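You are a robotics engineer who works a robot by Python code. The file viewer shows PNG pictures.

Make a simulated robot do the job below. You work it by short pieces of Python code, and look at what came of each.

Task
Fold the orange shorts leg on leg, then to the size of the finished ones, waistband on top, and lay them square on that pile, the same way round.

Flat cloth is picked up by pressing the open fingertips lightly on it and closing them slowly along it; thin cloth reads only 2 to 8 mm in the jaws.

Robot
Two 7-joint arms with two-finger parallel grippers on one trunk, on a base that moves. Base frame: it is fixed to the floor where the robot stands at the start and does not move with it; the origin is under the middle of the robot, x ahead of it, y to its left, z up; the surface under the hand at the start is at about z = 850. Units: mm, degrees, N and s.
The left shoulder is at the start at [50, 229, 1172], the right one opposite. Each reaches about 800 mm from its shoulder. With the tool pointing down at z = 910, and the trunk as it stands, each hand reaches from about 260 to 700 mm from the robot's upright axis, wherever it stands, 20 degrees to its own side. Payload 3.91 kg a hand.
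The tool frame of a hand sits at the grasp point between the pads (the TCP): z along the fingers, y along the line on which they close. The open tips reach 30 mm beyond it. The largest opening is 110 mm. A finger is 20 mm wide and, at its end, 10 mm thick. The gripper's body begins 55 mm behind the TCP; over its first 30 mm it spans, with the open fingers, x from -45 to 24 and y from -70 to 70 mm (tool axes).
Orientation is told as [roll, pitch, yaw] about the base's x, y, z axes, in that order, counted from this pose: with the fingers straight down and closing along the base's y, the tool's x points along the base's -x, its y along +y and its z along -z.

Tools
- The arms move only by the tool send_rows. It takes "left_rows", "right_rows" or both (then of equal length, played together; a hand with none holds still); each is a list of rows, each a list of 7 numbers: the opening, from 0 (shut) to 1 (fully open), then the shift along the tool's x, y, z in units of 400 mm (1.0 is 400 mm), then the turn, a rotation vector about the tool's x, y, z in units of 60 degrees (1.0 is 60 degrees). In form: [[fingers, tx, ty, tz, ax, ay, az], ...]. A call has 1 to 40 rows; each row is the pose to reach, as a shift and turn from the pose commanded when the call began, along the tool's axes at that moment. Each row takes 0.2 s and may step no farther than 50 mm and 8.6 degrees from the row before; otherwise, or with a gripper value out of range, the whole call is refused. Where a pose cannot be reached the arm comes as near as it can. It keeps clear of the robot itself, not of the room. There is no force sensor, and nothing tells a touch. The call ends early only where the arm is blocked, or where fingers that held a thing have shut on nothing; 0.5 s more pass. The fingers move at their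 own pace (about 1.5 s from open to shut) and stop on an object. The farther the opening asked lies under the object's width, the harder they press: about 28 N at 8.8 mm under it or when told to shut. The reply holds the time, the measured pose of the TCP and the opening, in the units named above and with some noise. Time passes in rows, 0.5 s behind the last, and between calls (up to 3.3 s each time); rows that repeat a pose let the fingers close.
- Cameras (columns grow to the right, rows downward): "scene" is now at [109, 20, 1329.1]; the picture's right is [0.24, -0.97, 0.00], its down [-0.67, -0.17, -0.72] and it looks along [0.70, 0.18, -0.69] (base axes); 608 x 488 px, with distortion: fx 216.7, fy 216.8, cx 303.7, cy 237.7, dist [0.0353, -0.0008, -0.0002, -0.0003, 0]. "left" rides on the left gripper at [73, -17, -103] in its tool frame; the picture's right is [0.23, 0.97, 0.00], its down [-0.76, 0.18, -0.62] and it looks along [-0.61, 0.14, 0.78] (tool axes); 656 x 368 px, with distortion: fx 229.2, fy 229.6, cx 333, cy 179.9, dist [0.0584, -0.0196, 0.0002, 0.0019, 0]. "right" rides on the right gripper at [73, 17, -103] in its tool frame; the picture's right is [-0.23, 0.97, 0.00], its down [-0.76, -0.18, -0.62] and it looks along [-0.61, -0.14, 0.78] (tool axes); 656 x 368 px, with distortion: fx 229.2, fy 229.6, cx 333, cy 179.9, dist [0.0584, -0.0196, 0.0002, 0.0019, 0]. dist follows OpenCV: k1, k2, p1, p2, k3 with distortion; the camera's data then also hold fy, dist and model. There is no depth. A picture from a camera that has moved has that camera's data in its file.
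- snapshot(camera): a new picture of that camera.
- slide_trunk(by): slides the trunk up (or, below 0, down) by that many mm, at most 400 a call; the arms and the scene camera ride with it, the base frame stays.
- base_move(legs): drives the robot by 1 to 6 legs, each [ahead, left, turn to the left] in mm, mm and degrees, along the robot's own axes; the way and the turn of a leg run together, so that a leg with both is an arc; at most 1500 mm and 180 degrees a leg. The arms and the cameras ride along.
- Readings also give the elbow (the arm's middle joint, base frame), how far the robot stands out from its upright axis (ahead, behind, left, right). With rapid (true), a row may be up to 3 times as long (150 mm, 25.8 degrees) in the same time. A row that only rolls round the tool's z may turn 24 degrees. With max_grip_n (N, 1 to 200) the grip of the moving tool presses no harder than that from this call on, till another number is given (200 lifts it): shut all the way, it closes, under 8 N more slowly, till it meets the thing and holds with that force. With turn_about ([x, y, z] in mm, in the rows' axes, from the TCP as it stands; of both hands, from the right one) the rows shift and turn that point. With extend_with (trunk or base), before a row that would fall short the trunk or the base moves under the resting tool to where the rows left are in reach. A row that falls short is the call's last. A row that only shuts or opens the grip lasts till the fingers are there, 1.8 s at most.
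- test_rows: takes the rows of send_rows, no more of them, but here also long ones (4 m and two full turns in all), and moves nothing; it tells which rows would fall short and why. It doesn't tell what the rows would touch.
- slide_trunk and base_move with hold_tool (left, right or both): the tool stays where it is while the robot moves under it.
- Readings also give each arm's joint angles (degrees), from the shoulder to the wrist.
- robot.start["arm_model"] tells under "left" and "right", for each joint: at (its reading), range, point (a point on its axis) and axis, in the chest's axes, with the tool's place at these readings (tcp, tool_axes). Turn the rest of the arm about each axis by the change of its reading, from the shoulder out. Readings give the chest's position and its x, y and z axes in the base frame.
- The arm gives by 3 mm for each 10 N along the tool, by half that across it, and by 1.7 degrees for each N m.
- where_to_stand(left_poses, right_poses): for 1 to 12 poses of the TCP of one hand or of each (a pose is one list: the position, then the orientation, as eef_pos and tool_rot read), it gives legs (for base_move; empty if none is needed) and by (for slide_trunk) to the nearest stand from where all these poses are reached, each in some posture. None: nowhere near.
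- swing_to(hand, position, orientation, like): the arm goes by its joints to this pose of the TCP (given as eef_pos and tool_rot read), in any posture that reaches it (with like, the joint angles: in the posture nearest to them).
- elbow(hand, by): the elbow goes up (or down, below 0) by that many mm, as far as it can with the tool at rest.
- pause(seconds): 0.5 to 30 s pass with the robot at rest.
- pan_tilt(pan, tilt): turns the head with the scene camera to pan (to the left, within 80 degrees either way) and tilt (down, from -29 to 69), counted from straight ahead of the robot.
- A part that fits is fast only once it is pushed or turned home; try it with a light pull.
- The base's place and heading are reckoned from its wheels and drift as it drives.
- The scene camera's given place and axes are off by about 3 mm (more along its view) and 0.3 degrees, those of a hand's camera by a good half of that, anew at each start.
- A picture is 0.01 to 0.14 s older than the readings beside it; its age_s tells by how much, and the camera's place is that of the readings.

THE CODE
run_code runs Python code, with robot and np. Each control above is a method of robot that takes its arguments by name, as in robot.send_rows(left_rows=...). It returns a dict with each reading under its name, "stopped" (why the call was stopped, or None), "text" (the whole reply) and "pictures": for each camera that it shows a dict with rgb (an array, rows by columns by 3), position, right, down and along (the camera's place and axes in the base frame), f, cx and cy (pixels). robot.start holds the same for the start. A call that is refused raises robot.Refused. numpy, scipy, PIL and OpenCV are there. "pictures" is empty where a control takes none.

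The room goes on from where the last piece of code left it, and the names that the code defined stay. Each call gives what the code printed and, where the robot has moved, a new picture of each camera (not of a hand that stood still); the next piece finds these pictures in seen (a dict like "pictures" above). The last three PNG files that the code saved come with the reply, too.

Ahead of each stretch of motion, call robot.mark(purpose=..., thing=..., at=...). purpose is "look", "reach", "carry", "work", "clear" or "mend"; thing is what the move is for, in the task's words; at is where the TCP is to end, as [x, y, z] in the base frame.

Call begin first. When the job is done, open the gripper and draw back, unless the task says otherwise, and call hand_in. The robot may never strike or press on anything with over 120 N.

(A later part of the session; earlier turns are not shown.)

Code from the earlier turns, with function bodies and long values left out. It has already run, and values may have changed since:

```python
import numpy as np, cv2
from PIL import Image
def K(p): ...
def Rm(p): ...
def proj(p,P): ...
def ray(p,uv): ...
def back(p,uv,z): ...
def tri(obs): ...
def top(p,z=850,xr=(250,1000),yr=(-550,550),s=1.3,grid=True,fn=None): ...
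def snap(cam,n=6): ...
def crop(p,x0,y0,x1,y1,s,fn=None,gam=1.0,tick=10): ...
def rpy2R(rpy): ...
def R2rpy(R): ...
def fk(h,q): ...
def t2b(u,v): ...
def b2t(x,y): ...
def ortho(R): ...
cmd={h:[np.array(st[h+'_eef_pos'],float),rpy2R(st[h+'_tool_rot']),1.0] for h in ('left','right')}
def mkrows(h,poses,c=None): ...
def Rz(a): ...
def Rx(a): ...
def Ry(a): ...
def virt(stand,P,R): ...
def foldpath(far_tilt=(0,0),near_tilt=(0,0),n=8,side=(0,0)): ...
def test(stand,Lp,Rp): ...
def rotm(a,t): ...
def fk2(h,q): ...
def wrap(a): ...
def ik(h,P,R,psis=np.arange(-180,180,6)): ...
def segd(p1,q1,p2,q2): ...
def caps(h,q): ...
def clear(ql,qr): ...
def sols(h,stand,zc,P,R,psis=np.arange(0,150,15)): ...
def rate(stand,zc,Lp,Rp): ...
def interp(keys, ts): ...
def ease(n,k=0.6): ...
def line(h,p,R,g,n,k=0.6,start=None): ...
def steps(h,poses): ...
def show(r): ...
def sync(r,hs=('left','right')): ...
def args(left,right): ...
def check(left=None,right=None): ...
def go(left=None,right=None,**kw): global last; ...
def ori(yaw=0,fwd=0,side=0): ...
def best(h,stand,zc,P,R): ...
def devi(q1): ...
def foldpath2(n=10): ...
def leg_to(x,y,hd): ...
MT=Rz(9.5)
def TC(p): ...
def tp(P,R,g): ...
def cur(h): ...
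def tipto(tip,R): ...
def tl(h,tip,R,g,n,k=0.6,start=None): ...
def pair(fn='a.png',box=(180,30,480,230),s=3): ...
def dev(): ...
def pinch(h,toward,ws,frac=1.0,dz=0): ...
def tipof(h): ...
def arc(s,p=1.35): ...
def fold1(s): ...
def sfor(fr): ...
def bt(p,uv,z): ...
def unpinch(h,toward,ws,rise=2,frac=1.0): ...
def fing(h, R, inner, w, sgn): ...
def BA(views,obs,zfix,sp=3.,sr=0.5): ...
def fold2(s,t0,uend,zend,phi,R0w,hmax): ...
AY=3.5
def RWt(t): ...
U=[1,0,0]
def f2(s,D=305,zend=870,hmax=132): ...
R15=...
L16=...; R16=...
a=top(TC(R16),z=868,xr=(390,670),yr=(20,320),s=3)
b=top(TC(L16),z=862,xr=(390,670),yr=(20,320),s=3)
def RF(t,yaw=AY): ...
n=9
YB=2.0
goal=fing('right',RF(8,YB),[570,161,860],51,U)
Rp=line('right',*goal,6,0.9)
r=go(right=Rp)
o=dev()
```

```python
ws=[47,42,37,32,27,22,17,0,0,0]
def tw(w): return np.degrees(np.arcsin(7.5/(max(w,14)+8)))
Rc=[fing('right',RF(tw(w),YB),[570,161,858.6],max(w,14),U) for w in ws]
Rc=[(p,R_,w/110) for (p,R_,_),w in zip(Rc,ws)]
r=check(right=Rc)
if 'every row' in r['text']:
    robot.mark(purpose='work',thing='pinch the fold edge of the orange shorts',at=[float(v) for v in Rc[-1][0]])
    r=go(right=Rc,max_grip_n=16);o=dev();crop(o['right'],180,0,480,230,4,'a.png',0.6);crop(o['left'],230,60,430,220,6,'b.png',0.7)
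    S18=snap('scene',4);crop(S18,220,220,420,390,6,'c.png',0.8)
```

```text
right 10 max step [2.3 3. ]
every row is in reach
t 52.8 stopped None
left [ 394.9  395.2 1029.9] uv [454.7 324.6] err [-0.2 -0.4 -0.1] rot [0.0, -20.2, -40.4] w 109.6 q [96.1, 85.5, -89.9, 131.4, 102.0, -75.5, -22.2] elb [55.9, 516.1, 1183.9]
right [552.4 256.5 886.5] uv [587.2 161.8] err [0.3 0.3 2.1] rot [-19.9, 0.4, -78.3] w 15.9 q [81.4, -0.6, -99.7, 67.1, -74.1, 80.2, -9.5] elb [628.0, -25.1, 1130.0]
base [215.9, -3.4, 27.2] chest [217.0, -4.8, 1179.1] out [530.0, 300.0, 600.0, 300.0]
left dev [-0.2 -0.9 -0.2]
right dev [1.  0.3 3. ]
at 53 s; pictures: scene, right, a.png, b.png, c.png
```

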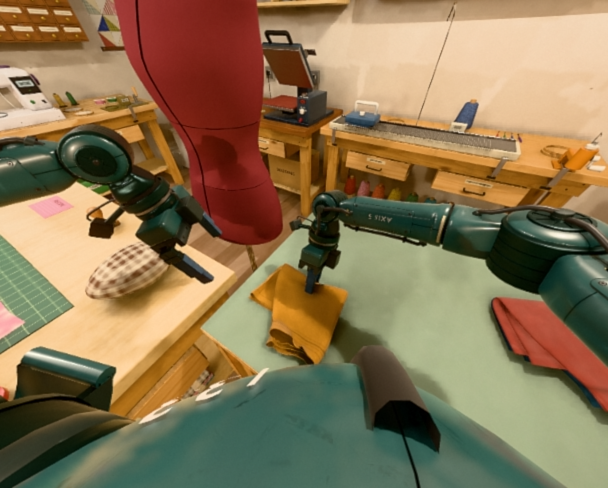

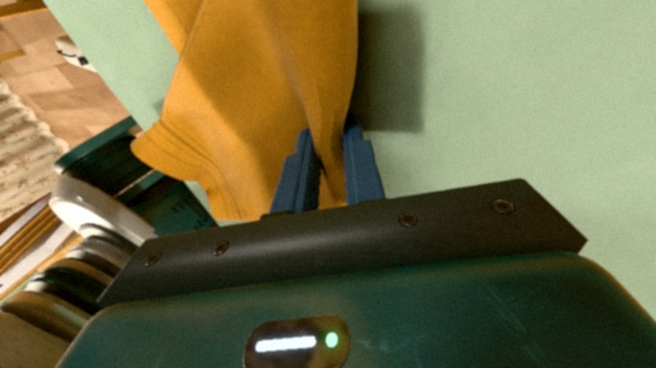

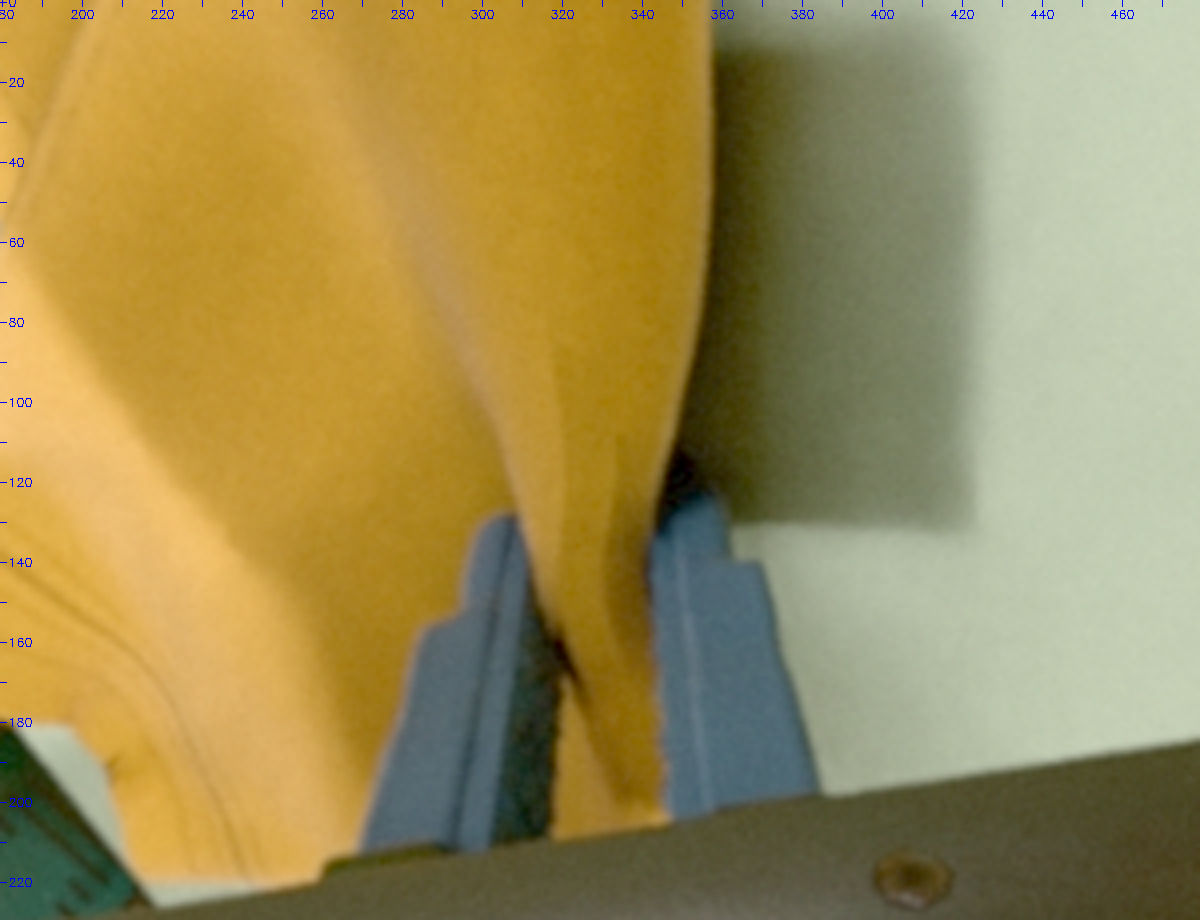

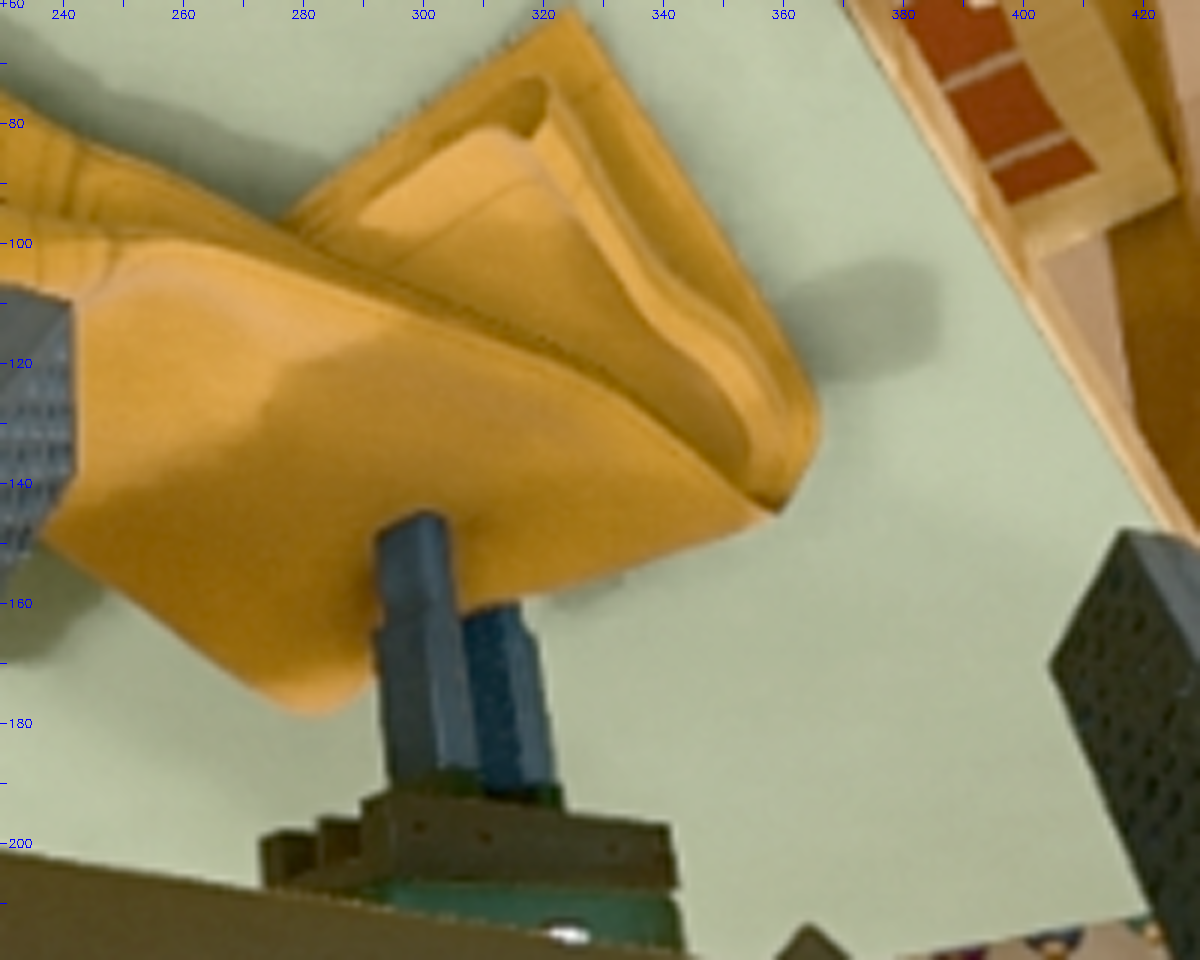

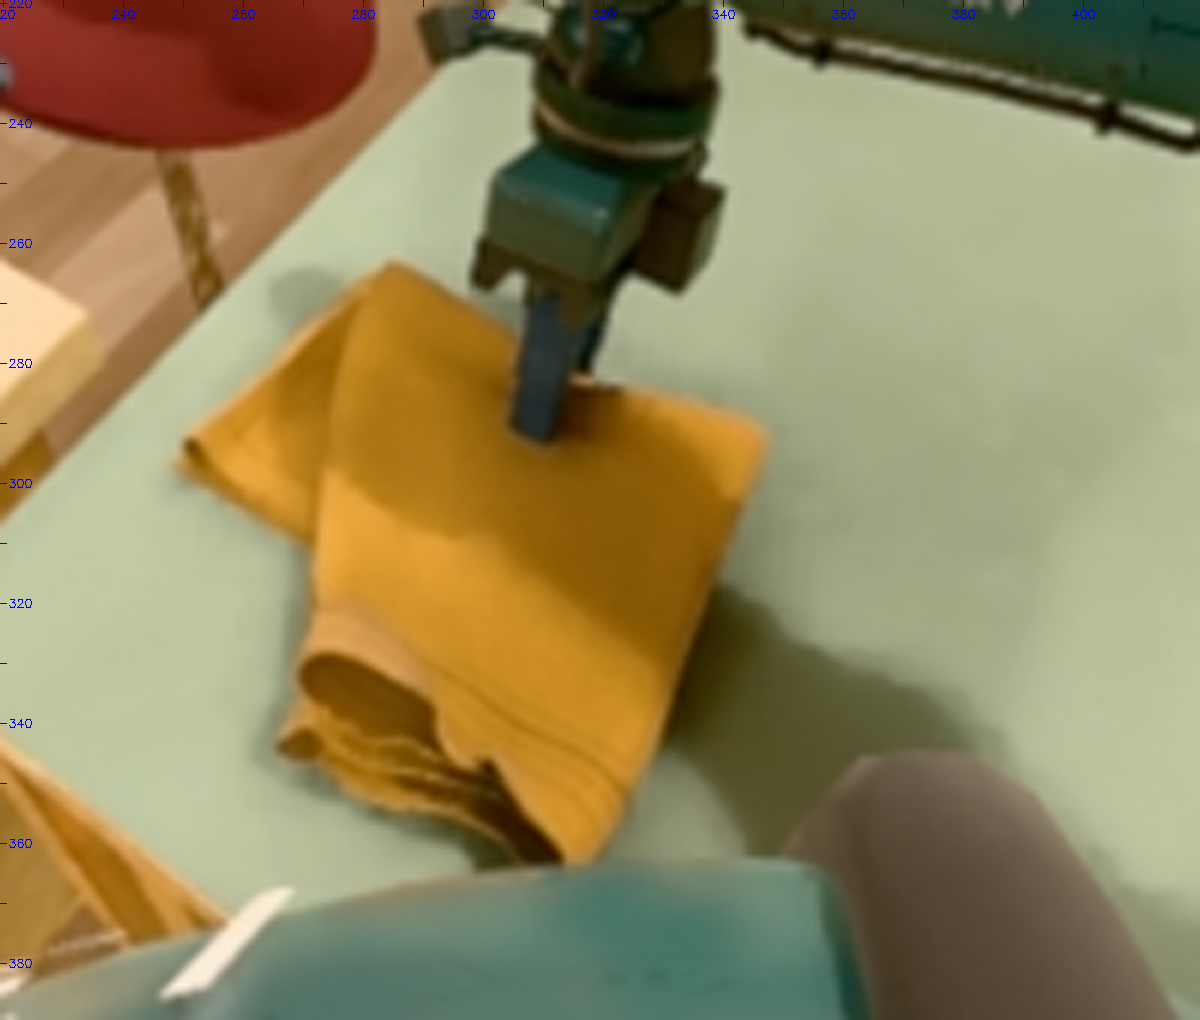

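```python
robot.mark(purpose='look',thing='pile of finished shorts',at=[float(v) for v in cmd['right'][0]])
r=robot.pan_tilt(pan=-38,tilt=46);last=r;print(r['head pan, tilt'])
S19=snap('scene',8)
top(TC(S19),z=874,xr=(540,940),yr=(-560,-140),s=2.5,fn='a.png')
```

```text
[-38.0, 45.9]
at 55 s; pictures: scene, a.png
```

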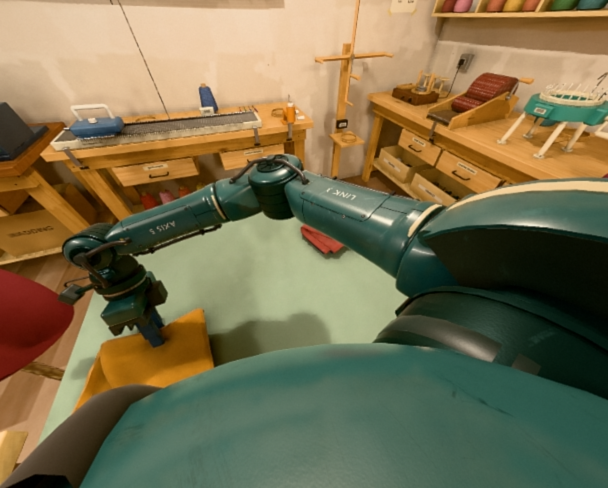

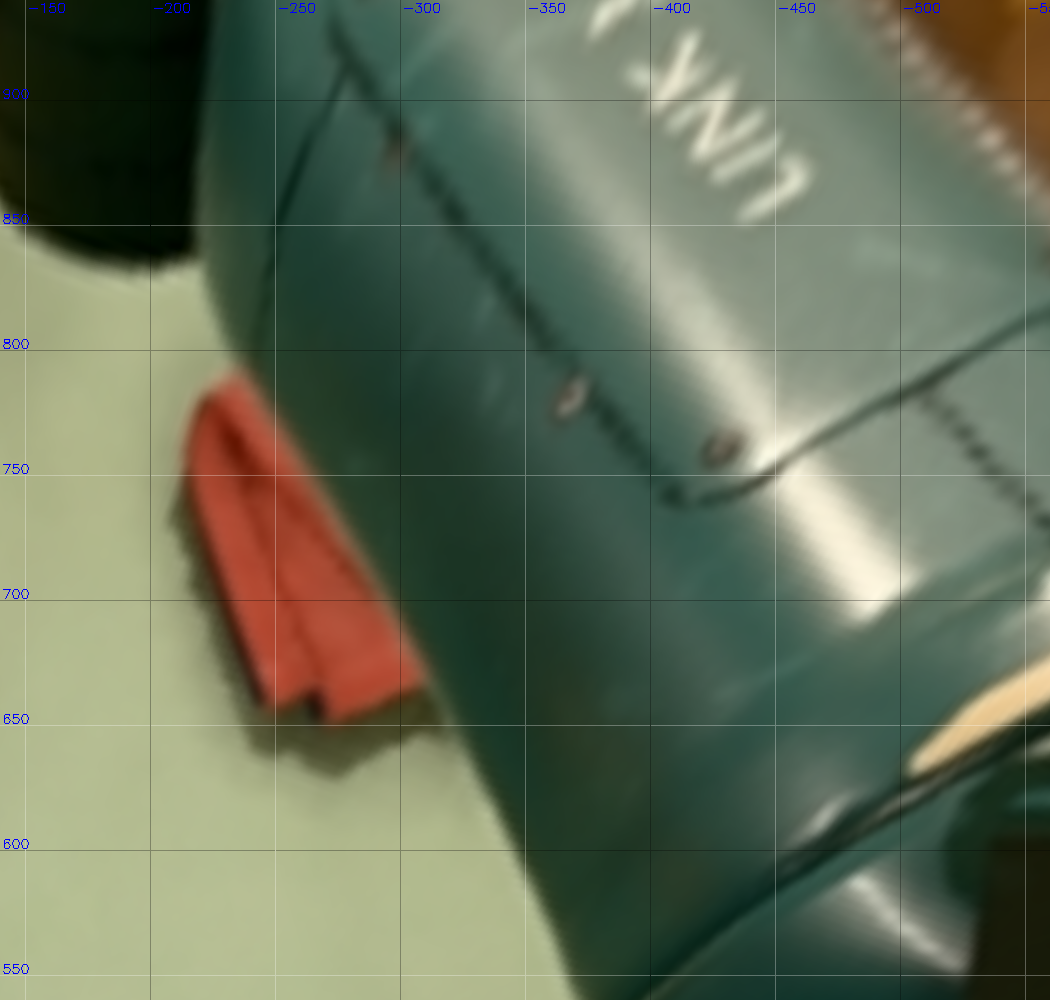

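```python
PY=23.9
pa=np.array([np.cos(np.radians(PY)),np.sin(np.radians(PY)),0]);pl=np.array([-pa[1],pa[0],0]);p2=np.array([684.2,-473.1,0])
def pile(a,l,z): return p2+pa*a+pl*l+[0,0,z]
def hold(tip,t,yaw):
    p,R_,_=fing('right',RF(t,yaw),tip,14,U);return p,R_,0
from scipy.interpolate import CubicSpline,PchipInterpolator
def spline(keys,n,k=0.6):
    A=np.array([np.r_[a,b,c] for a,b,c in keys],float);d=np.r_[0,np.cumsum(np.linalg.norm(np.diff(A[:,:3],axis=0),axis=1))]
    cs=CubicSpline(d,A,bc_type='natural');return [hold(v[:3],v[3],v[4]) for v in cs(d[-1]*ease(n,k))]
lift=spline([([570,161,858.6],20,YB),([562,161,910],19,YB),([545,158,980],16,YB),([535,140,1040],13,YB+1)],11)
LO=92
trav=spline([([535,140,1040],13,YB+1),([535,0,1050],13,8),([545,-200,1050],13,16),([570,-360,1045],14,22),(pile(-35,LO,1032),15,PY),(pile(10,LO,1000),16,PY),(pile(60,LO,963),17,PY),(pile(105,LO,926),18,PY)],30,0.55)
fin=spline([(pile(105,LO,926),18,PY),(pile(130,LO,906),19,PY),(pile(150,LO,887),20,PY)],4)
r=check(right=lift+trav[::2]+fin)
print(steps('right',lift+trav+fin))
if 'every row' in r['text']:
    robot.mark(purpose='carry',thing='folded orange shorts',at=[float(v) for v in fin[-1][0]])
    r=go(right=lift)
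    S20,L20,R20=[snap(k,4) for k in ('scene','left','right')]
    crop(S20,0,170,320,450,4,'a.png',0.8);crop(L20,130,10,480,230,4,'b.png',0.7)
```

```text
right 30 max step [64.2  2.5]
every row is in reach
[33.6  1.3]
t 57.2 stopped None
left [ 395.1  395.3 1029.9] uv [454.9 324.7] err [-0.  -0.3 -0.1] rot [0.0, -20.2, -40.4] w 109.6 q [96.6, 85.4, -89.4, 131.3, 102.6, -76.2, -22.0] elb [56.0, 516.1, 1180.2]
right [ 518.1  229.5 1068.7] uv [548.9 140.8] err [0.3 0.2 1. ] rot [-13.0, 0.0, -77.4] w 13.2 q [102.5, 4.7, -90.4, 86.3, -64.7, 90.0, 6.6] elb [638.9, -51.1, 1242.1]
base [215.9, -3.4, 27.2] chest [217.4, -4.4, 1174.5] out [460.0, 300.0, 600.0, 300.0]
at 61 s; pictures: scene, right, a.png, b.png
```

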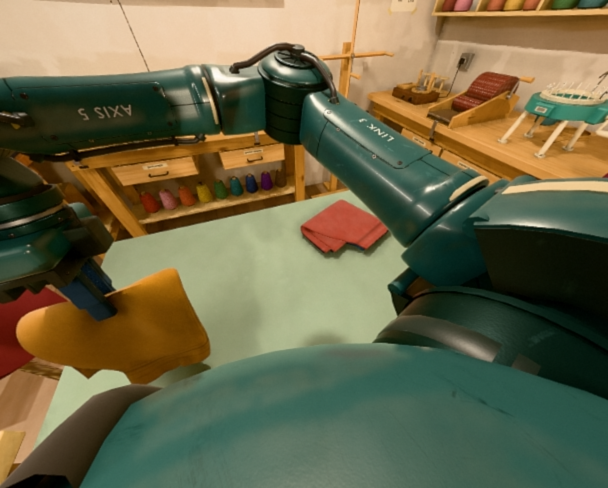

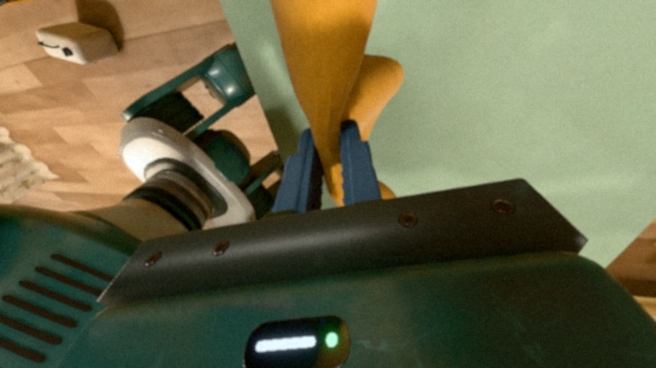

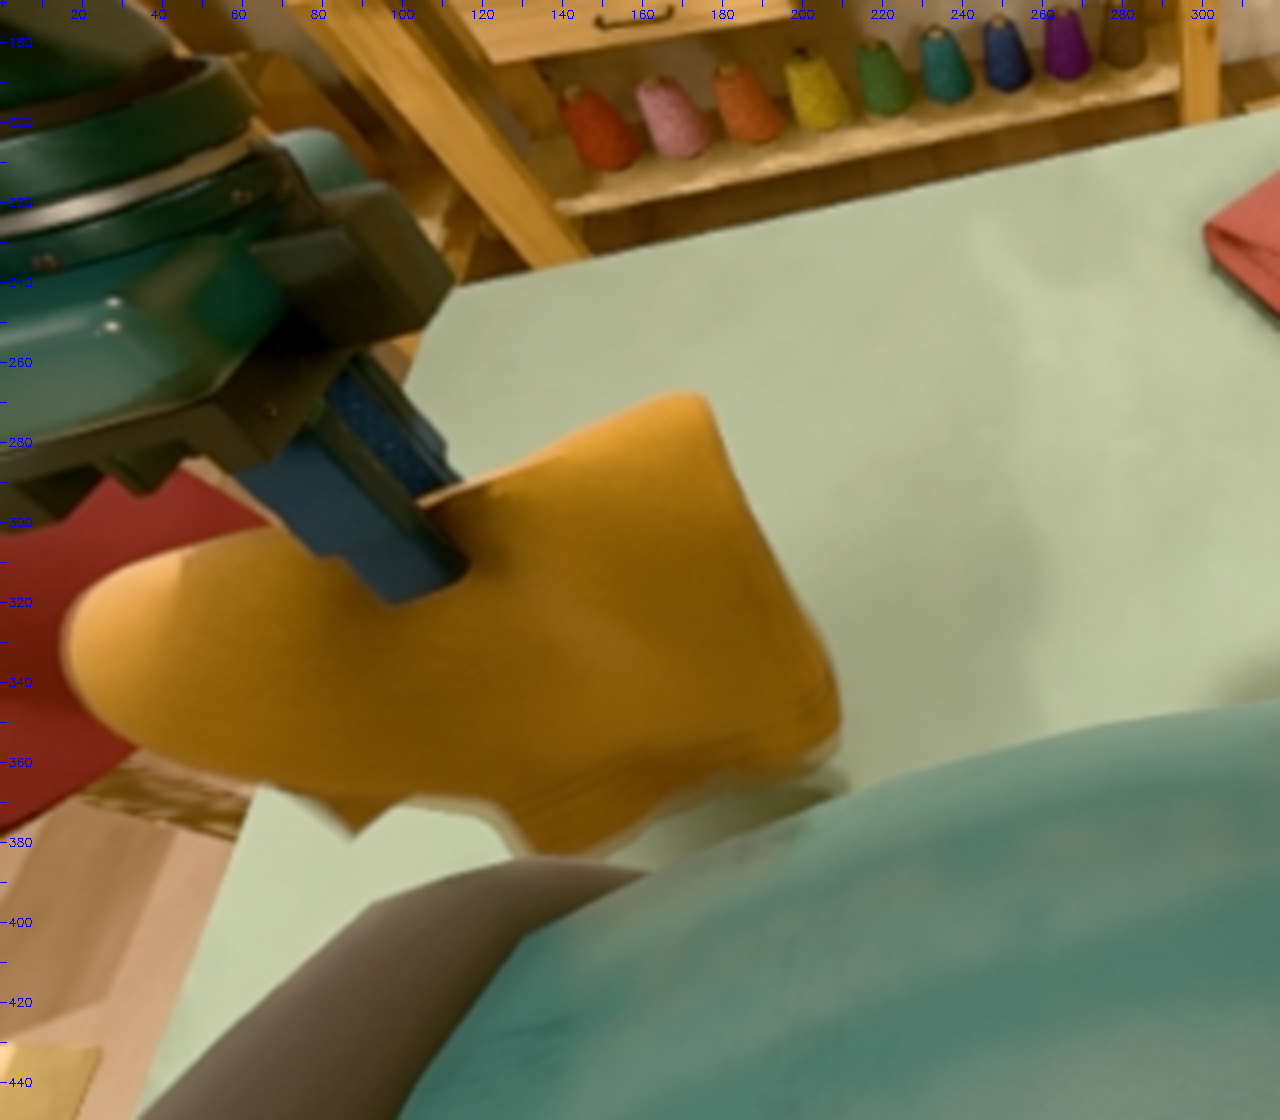

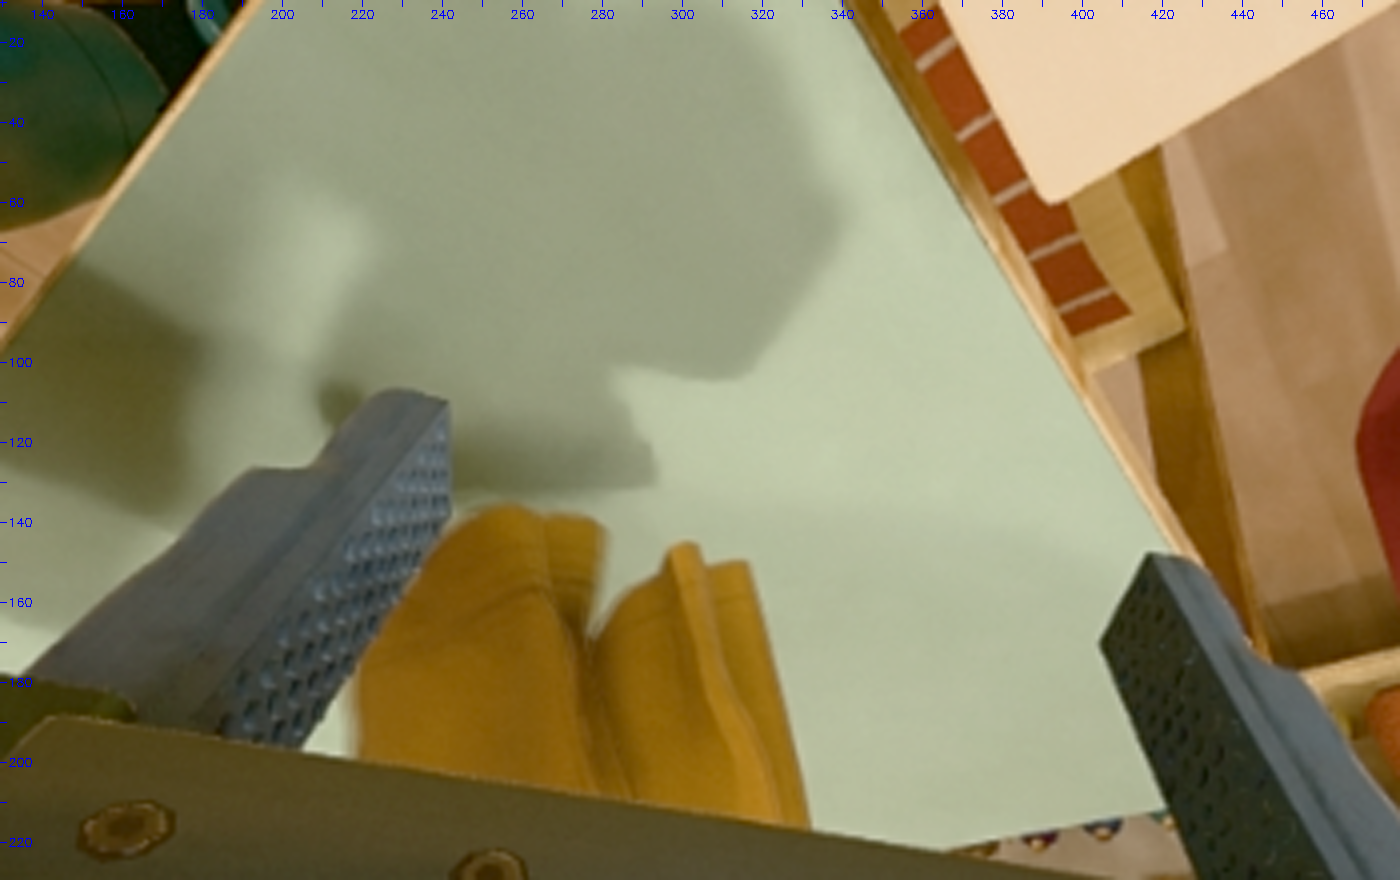

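```python
S20,L20,R20=[snap(k,5) for k in ('scene','left','right')]
def topP(p,z,fn=None,s=3,ar=(-70,260),lr=(-70,290),outline=True):
    q=TC(p);M=Rz(-PY);q['position']=M@(q['position']-p2)
    for k in ('right','down','along'): q[k]=M@q[k]
    im=top(q,z,ar,lr,s)
    if outline:
        P=np.array([(0,0),(0,131.9),(30,134),(52.7,155),(52.7,202.5),(69,203),(69.2,218.8),(170,207),(191.4,197.5),(194.6,0.7)])
        cv2.polylines(im,[np.c_[(lr[1]-P[:,1])*s,(ar[1]-P[:,0])*s].astype(np.int32)],True,(0,255,255),1)
    if fn: Image.fromarray(im).save(fn)
    return im
topP(S20,874,'a.png')
Image.fromarray(np.hstack([crop(S20,0,250,230,400,4,None,0.7),crop(L20,170,90,400,240,4,None,0.7)])).save('b.png')
```

```text
at 61 s; pictures: a.png, b.png
```

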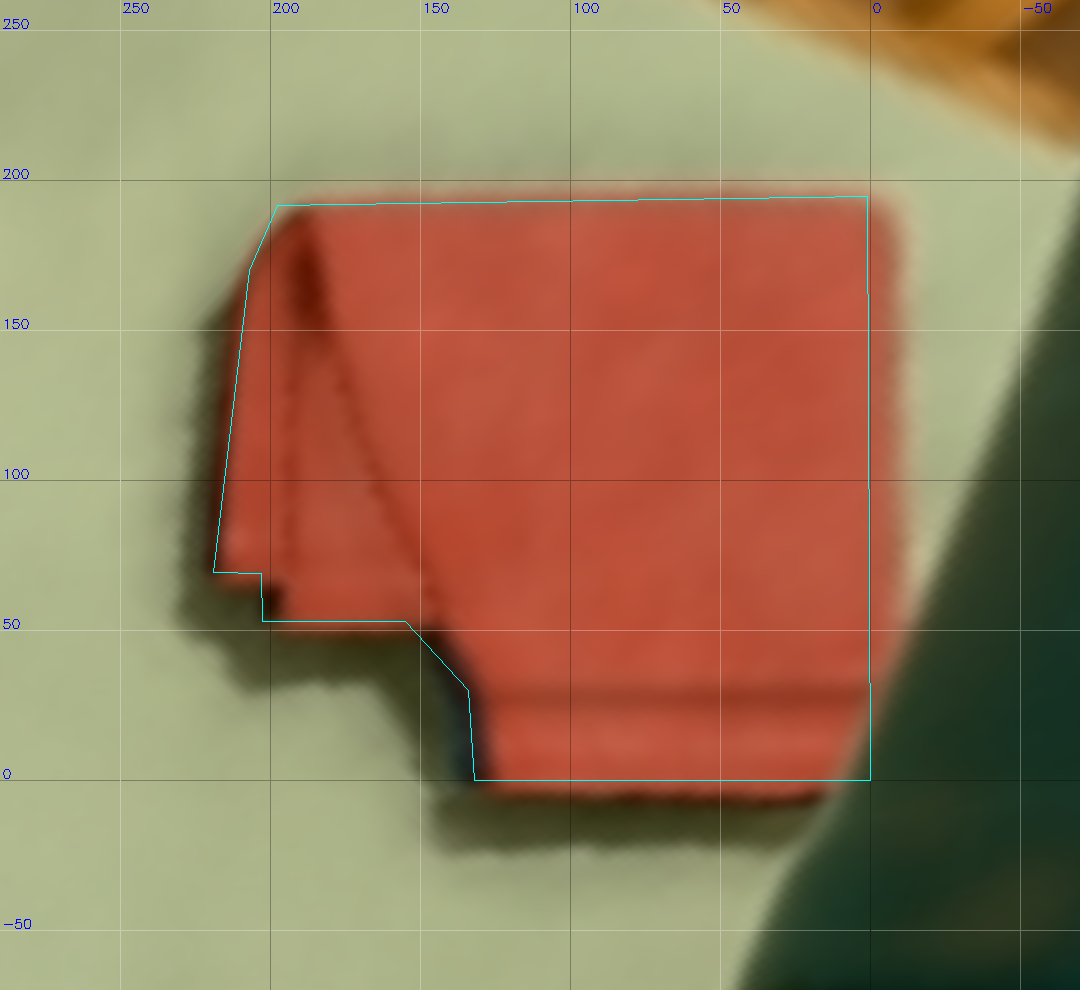

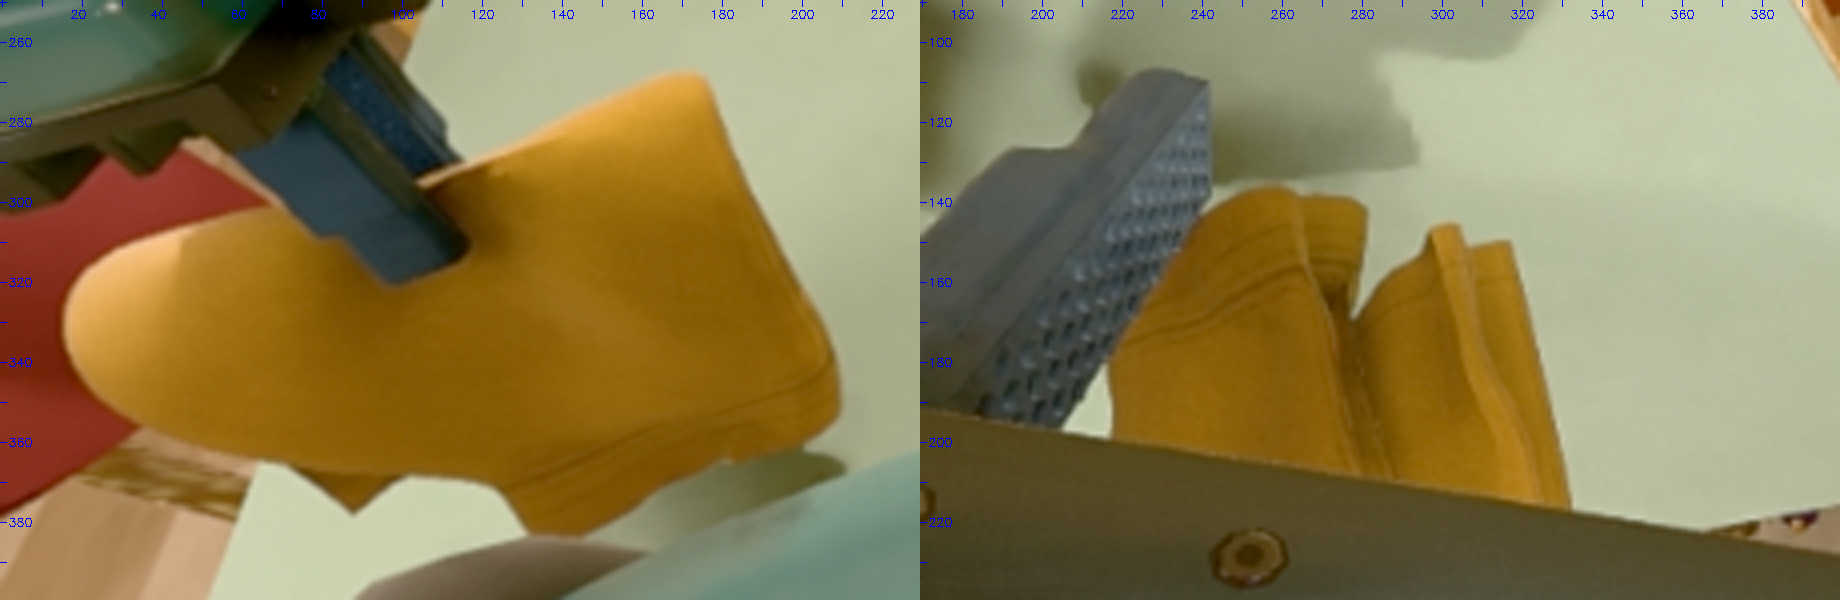

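```python
for n,o in {'hem':[(S20,(87.5,378)),(L20,(301,146))],'wb':[(S20,(135,386)),(L20,(260,137))]}.items():
    X_,e=tri(o);print(n,(MT.T@X_).round(1),np.round(e,1))
LO=91
trav=spline([([535,140,1040],13,YB+1),([535,0,1050],13,8),([545,-200,1052],13,16),([566,-365,1050],14,22),(pile(-42,LO,1036),15,PY),(pile(5,LO,1003),16,PY),(pile(50,LO,968),17,PY),(pile(85,LO,941),18,PY)],32,0.7)
r=check(right=trav)
print([np.r_[(MT.T@(p+30*R_[:,2])-p2)@pa,(MT.T@(p+30*R_[:,2])-p2)@pl,(p+30*R_[:,2])[2]].round(0).tolist() for p,R_,_ in trav[14:]])
```

```text
hem [513.2 222.3 926.8] [1.6 1.6]
wb [486.3 167.4 904. ] [0.6 0.6]
right 32 max step [32.   1.2]
every row is in reach
[[-6.0, 313.0, 1050.0], [-20.0, 284.0, 1051.0], [-34.0, 256.0, 1052.0], [-46.0, 227.0, 1052.0], [-54.0, 197.0, 1051.0], [-58.0, 167.0, 1050.0], [-56.0, 135.0, 1047.0], [-47.0, 106.0, 1042.0], [-32.0, 89.0, 1032.0], [-12.0, 87.0, 1019.0], [8.0, 90.0, 1004.0], [26.0, 92.0, 990.0], [41.0, 92.0, 978.0], [55.0, 91.0, 967.0], [67.0, 91.0, 958.0], [77.0, 91.0, 950.0], [85.0, 91.0, 944.0], [92.0, 91.0, 939.0]]
at 61 s; pictures: scene
```

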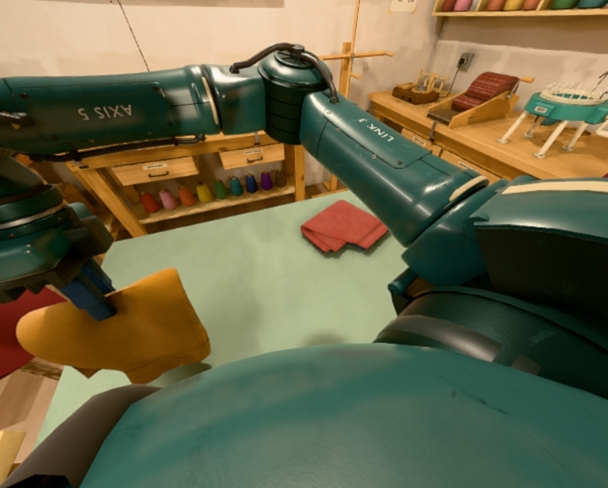

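```python
t1=spline([([535,140,1040],13,YB+1),([535,0,1048],13,8),([548,-200,1050],13,16),([576,-355,1046],14,22.5),(pile(-42,LO,1034),15,PY)],22,0.75)
t2=spline([(pile(-42,LO,1034),15,PY),(pile(5,LO,1002),16,PY),(pile(50,LO,968),17,PY),(pile(100,LO,930),18,PY)],12,0.45)
r=check(right=t1+t2)
if 'every row' in r['text']:
    r=go(right=t1+t2)
    S21,R21=[snap(k,4) for k in ('scene','right')]
    crop(S21,250,150,450,300,6,'a.png',0.8);crop(R21,0,0,556,230,3,'b.png',0.7);topP(R21,874,'c.png')
```

```text
right 34 max step [36.3  1.6]
every row is in reach
t 69.6 stopped None
left [ 395.   395.3 1030. ] uv [454.8 324.7] err [-0.1 -0.3  0. ] rot [0.1, -20.2, -40.4] w 109.6 q [102.9, 85.3, -95.5, 131.2, 103.1, -76.0, -22.1] elb [56.1, 515.9, 1180.8]
right [ 799.7 -213.7  956.5] uv [ 753.5 -342.8] err [0.1 0.2 0.1] rot [-17.9, -0.3, -56.7] w 13.0 q [65.9, 65.6, -63.1, 83.3, -97.6, 111.3, -80.4] elb [613.0, -368.1, 1122.1]
base [215.9, -3.4, 27.2] chest [217.3, -4.8, 1172.5] out [530.0, 300.0, 600.0, 570.0]
at 70 s; pictures: scene, right, a.png, b.png, c.png
```

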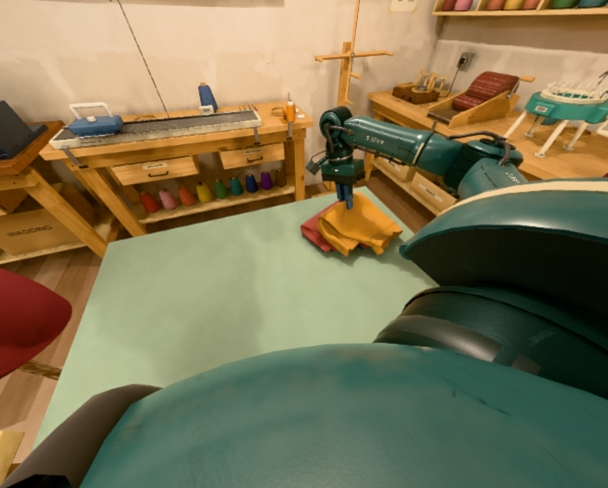

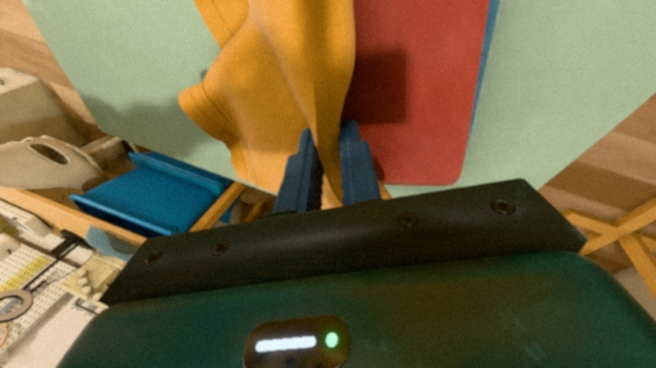

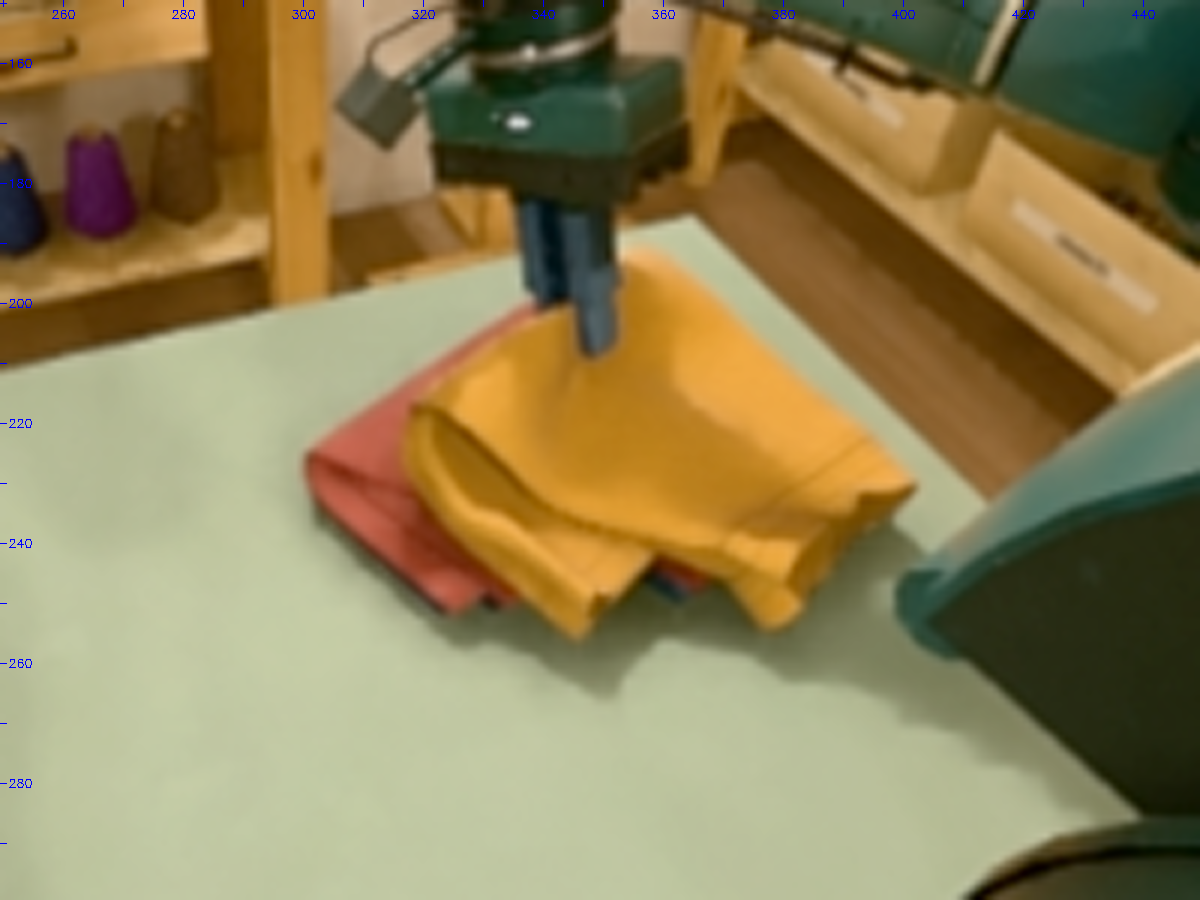

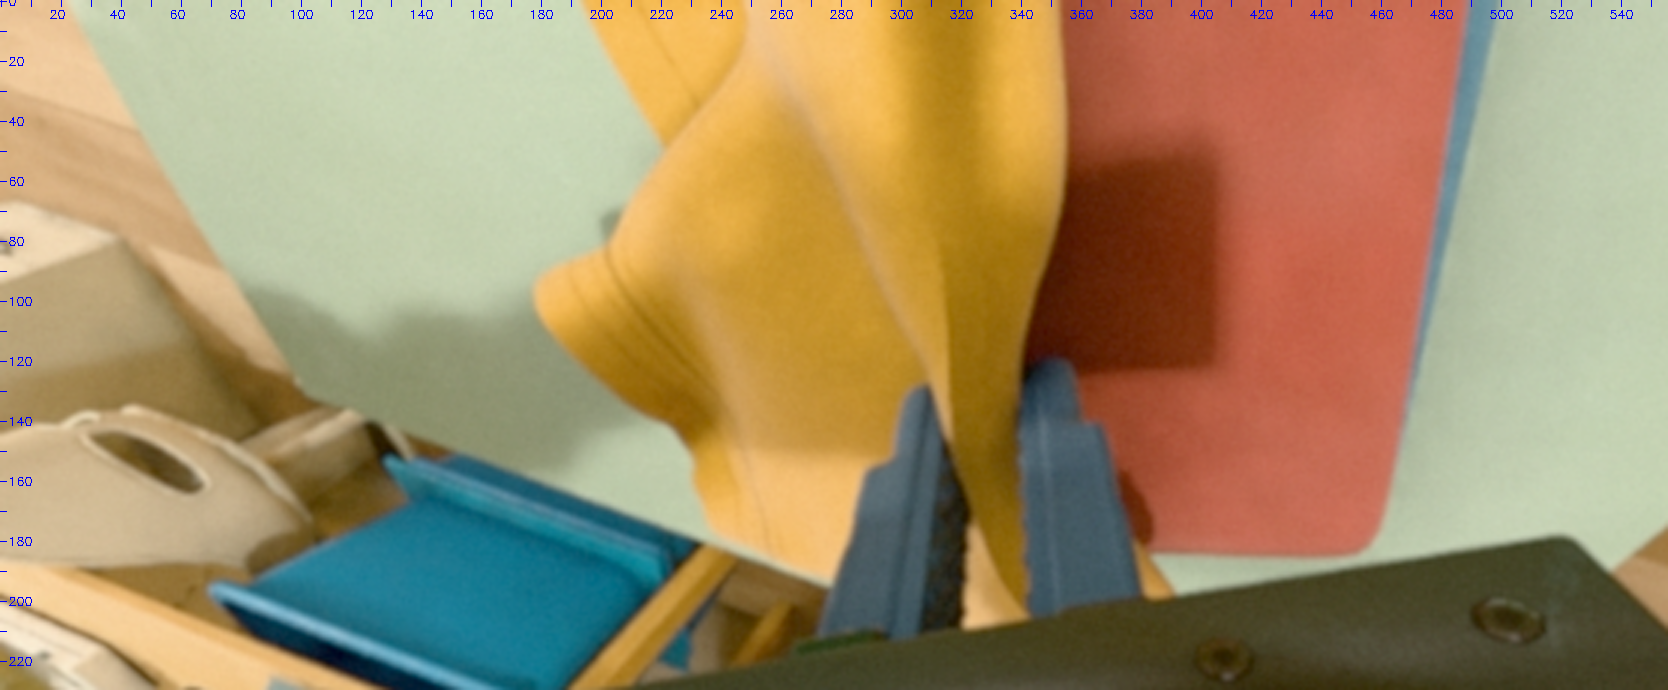

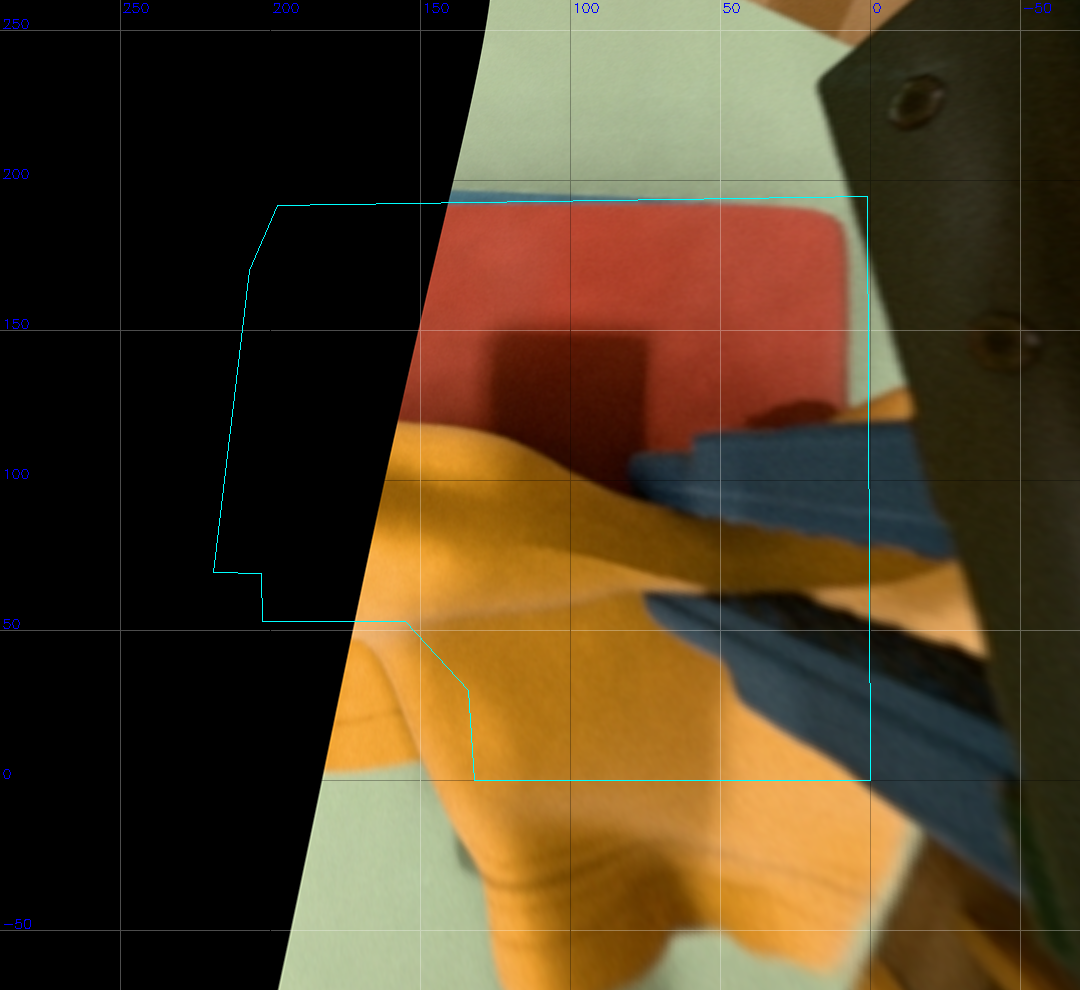

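```python
def toP(X): 
    X=np.atleast_2d(X)-p2;return np.c_[X@pa,X@pl,X[:,2]].round(1)
for n,o in {'spine corner':[(S21,(402,231)),(R21,(238,177))],'top wb corner':[(S21,(382,240)),(R21,(179,100))],'hem/top cross':[(S21,(358.5,242)),(R21,(221,50))]}.items():
    X_,e=tri(o);print(n,toP(MT.T@X_),np.round(e,1))
print('table right edge by hand cam',bt(R21,[(100,131),(150,150),(233,180)],850.5).tolist())
print('table corners by scene',bt(S21,[(365,185.5),(414,232)],850).tolist())
print('hem corner scene',toP(bt(S21,[(345.5,256)],877)),'red p4',toP(bt(S21,[(324.5,251.5)],869)),'red p5',toP(bt(S21,[(301,226)],874)))
print('orange fold left',[toP(bt(S21,[(318.5,217.5)],z)).tolist() for z in (905,920,935)])
for z in (870,875,880): print(z,'red spine by hand',toP(bt(R21,[(400,185),(445,185)],z)).tolist())
fp=MT.T@(cmd['right'][0]+30*cmd['right'][1][:,2]);print(toP(fp))
for w in (-6.5,6.5):
    print([proj(S21,cmd['right'][0]+cmd['right'][1]@[x,w,30]).round(1).tolist() for x in (-10,10)])
```

```text
spine corner [[-44.1  22.1 892.4]] [5.1 5.1]
top wb corner [[-29.8 119.6 914.4]] [8.6 8.6]
hem/top cross [[ 18.1 146.1 893.3]] [6.2 6.2]
table right edge by hand cam [[367.2, -525.0, 850.5], [453.0, -527.8, 850.5], [592.5, -528.8, 850.5]]
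table corners by scene [[935.2, -547.7, 850.0], [653.4, -550.3, 850.0]]
hem corner scene [[ 17.3 190.9 877. ]] red p4 [[ 71.  213.9 869. ]] red p5 [[187.4 192.5 874. ]]
orange fold left [[[153.5, 152.5, 905.0]], [[142.0, 165.8, 920.0]], [[130.6, 179.2, 935.0]]]
870 red spine by hand [[140.3, 3.1, 870.0], [180.4, 4.8, 870.0]]
875 red spine by hand [[141.0, 7.6, 875.0], [180.0, 9.3, 875.0]]
880 red spine by hand [[141.7, 12.1, 880.0], [179.6, 13.7, 880.0]]
[[106.7  91.  927.8]]
[[348.9, 208.3], [344.6, 211.4]]
[[345.3, 207.5], [341.0, 210.5]]
at 70 s; pictures: none, as the robot has not moved
```

```python
t3=spline([(pile(100,91,930),18,PY),(pile(128,97.5,911),20,PY),(pile(151,100,889),22,PY)],6,0.6)
r=check(right=t3)
if 'every row' in r['text']:
    robot.mark(purpose='carry',thing='folded orange shorts',at=[float(v) for v in t3[-1][0]])
    r=go(right=t3)
    S22,R22=[snap(k,6) for k in ('scene','right')]
    crop(S22,270,160,430,280,8,'a.png',0.8);crop(R22,0,0,556,230,3,'b.png',0.7);topP(R22,882,'c.png')
```

```text
right 6 max step [14.8  0.9]
every row is in reach
t 71.1 stopped None
left [ 394.4  395.6 1030.1] uv [454.3 325.1] err [-0.7 -0.   0.1] rot [0.1, -20.3, -40.4] w 109.6 q [102.5, 85.4, -95.9, 131.3, 102.6, -75.5, -22.2] elb [55.0, 515.0, 1184.1]
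right [ 837.7 -178.2  917. ] uv [ 796.8 -314. ] err [-1.  -0.9  2.8] rot [-22.2, 0.0, -56.7] w 14.0 q [71.2, 52.1, -73.4, 63.1, -99.4, 108.4, -86.2] elb [647.9, -302.9, 1116.0]
base [215.8, -3.5, 27.2] chest [216.4, -4.6, 1176.4] out [590.0, 300.0, 600.0, 530.0]
at 71 s; pictures: scene, right, a.png, b.png, c.png
```

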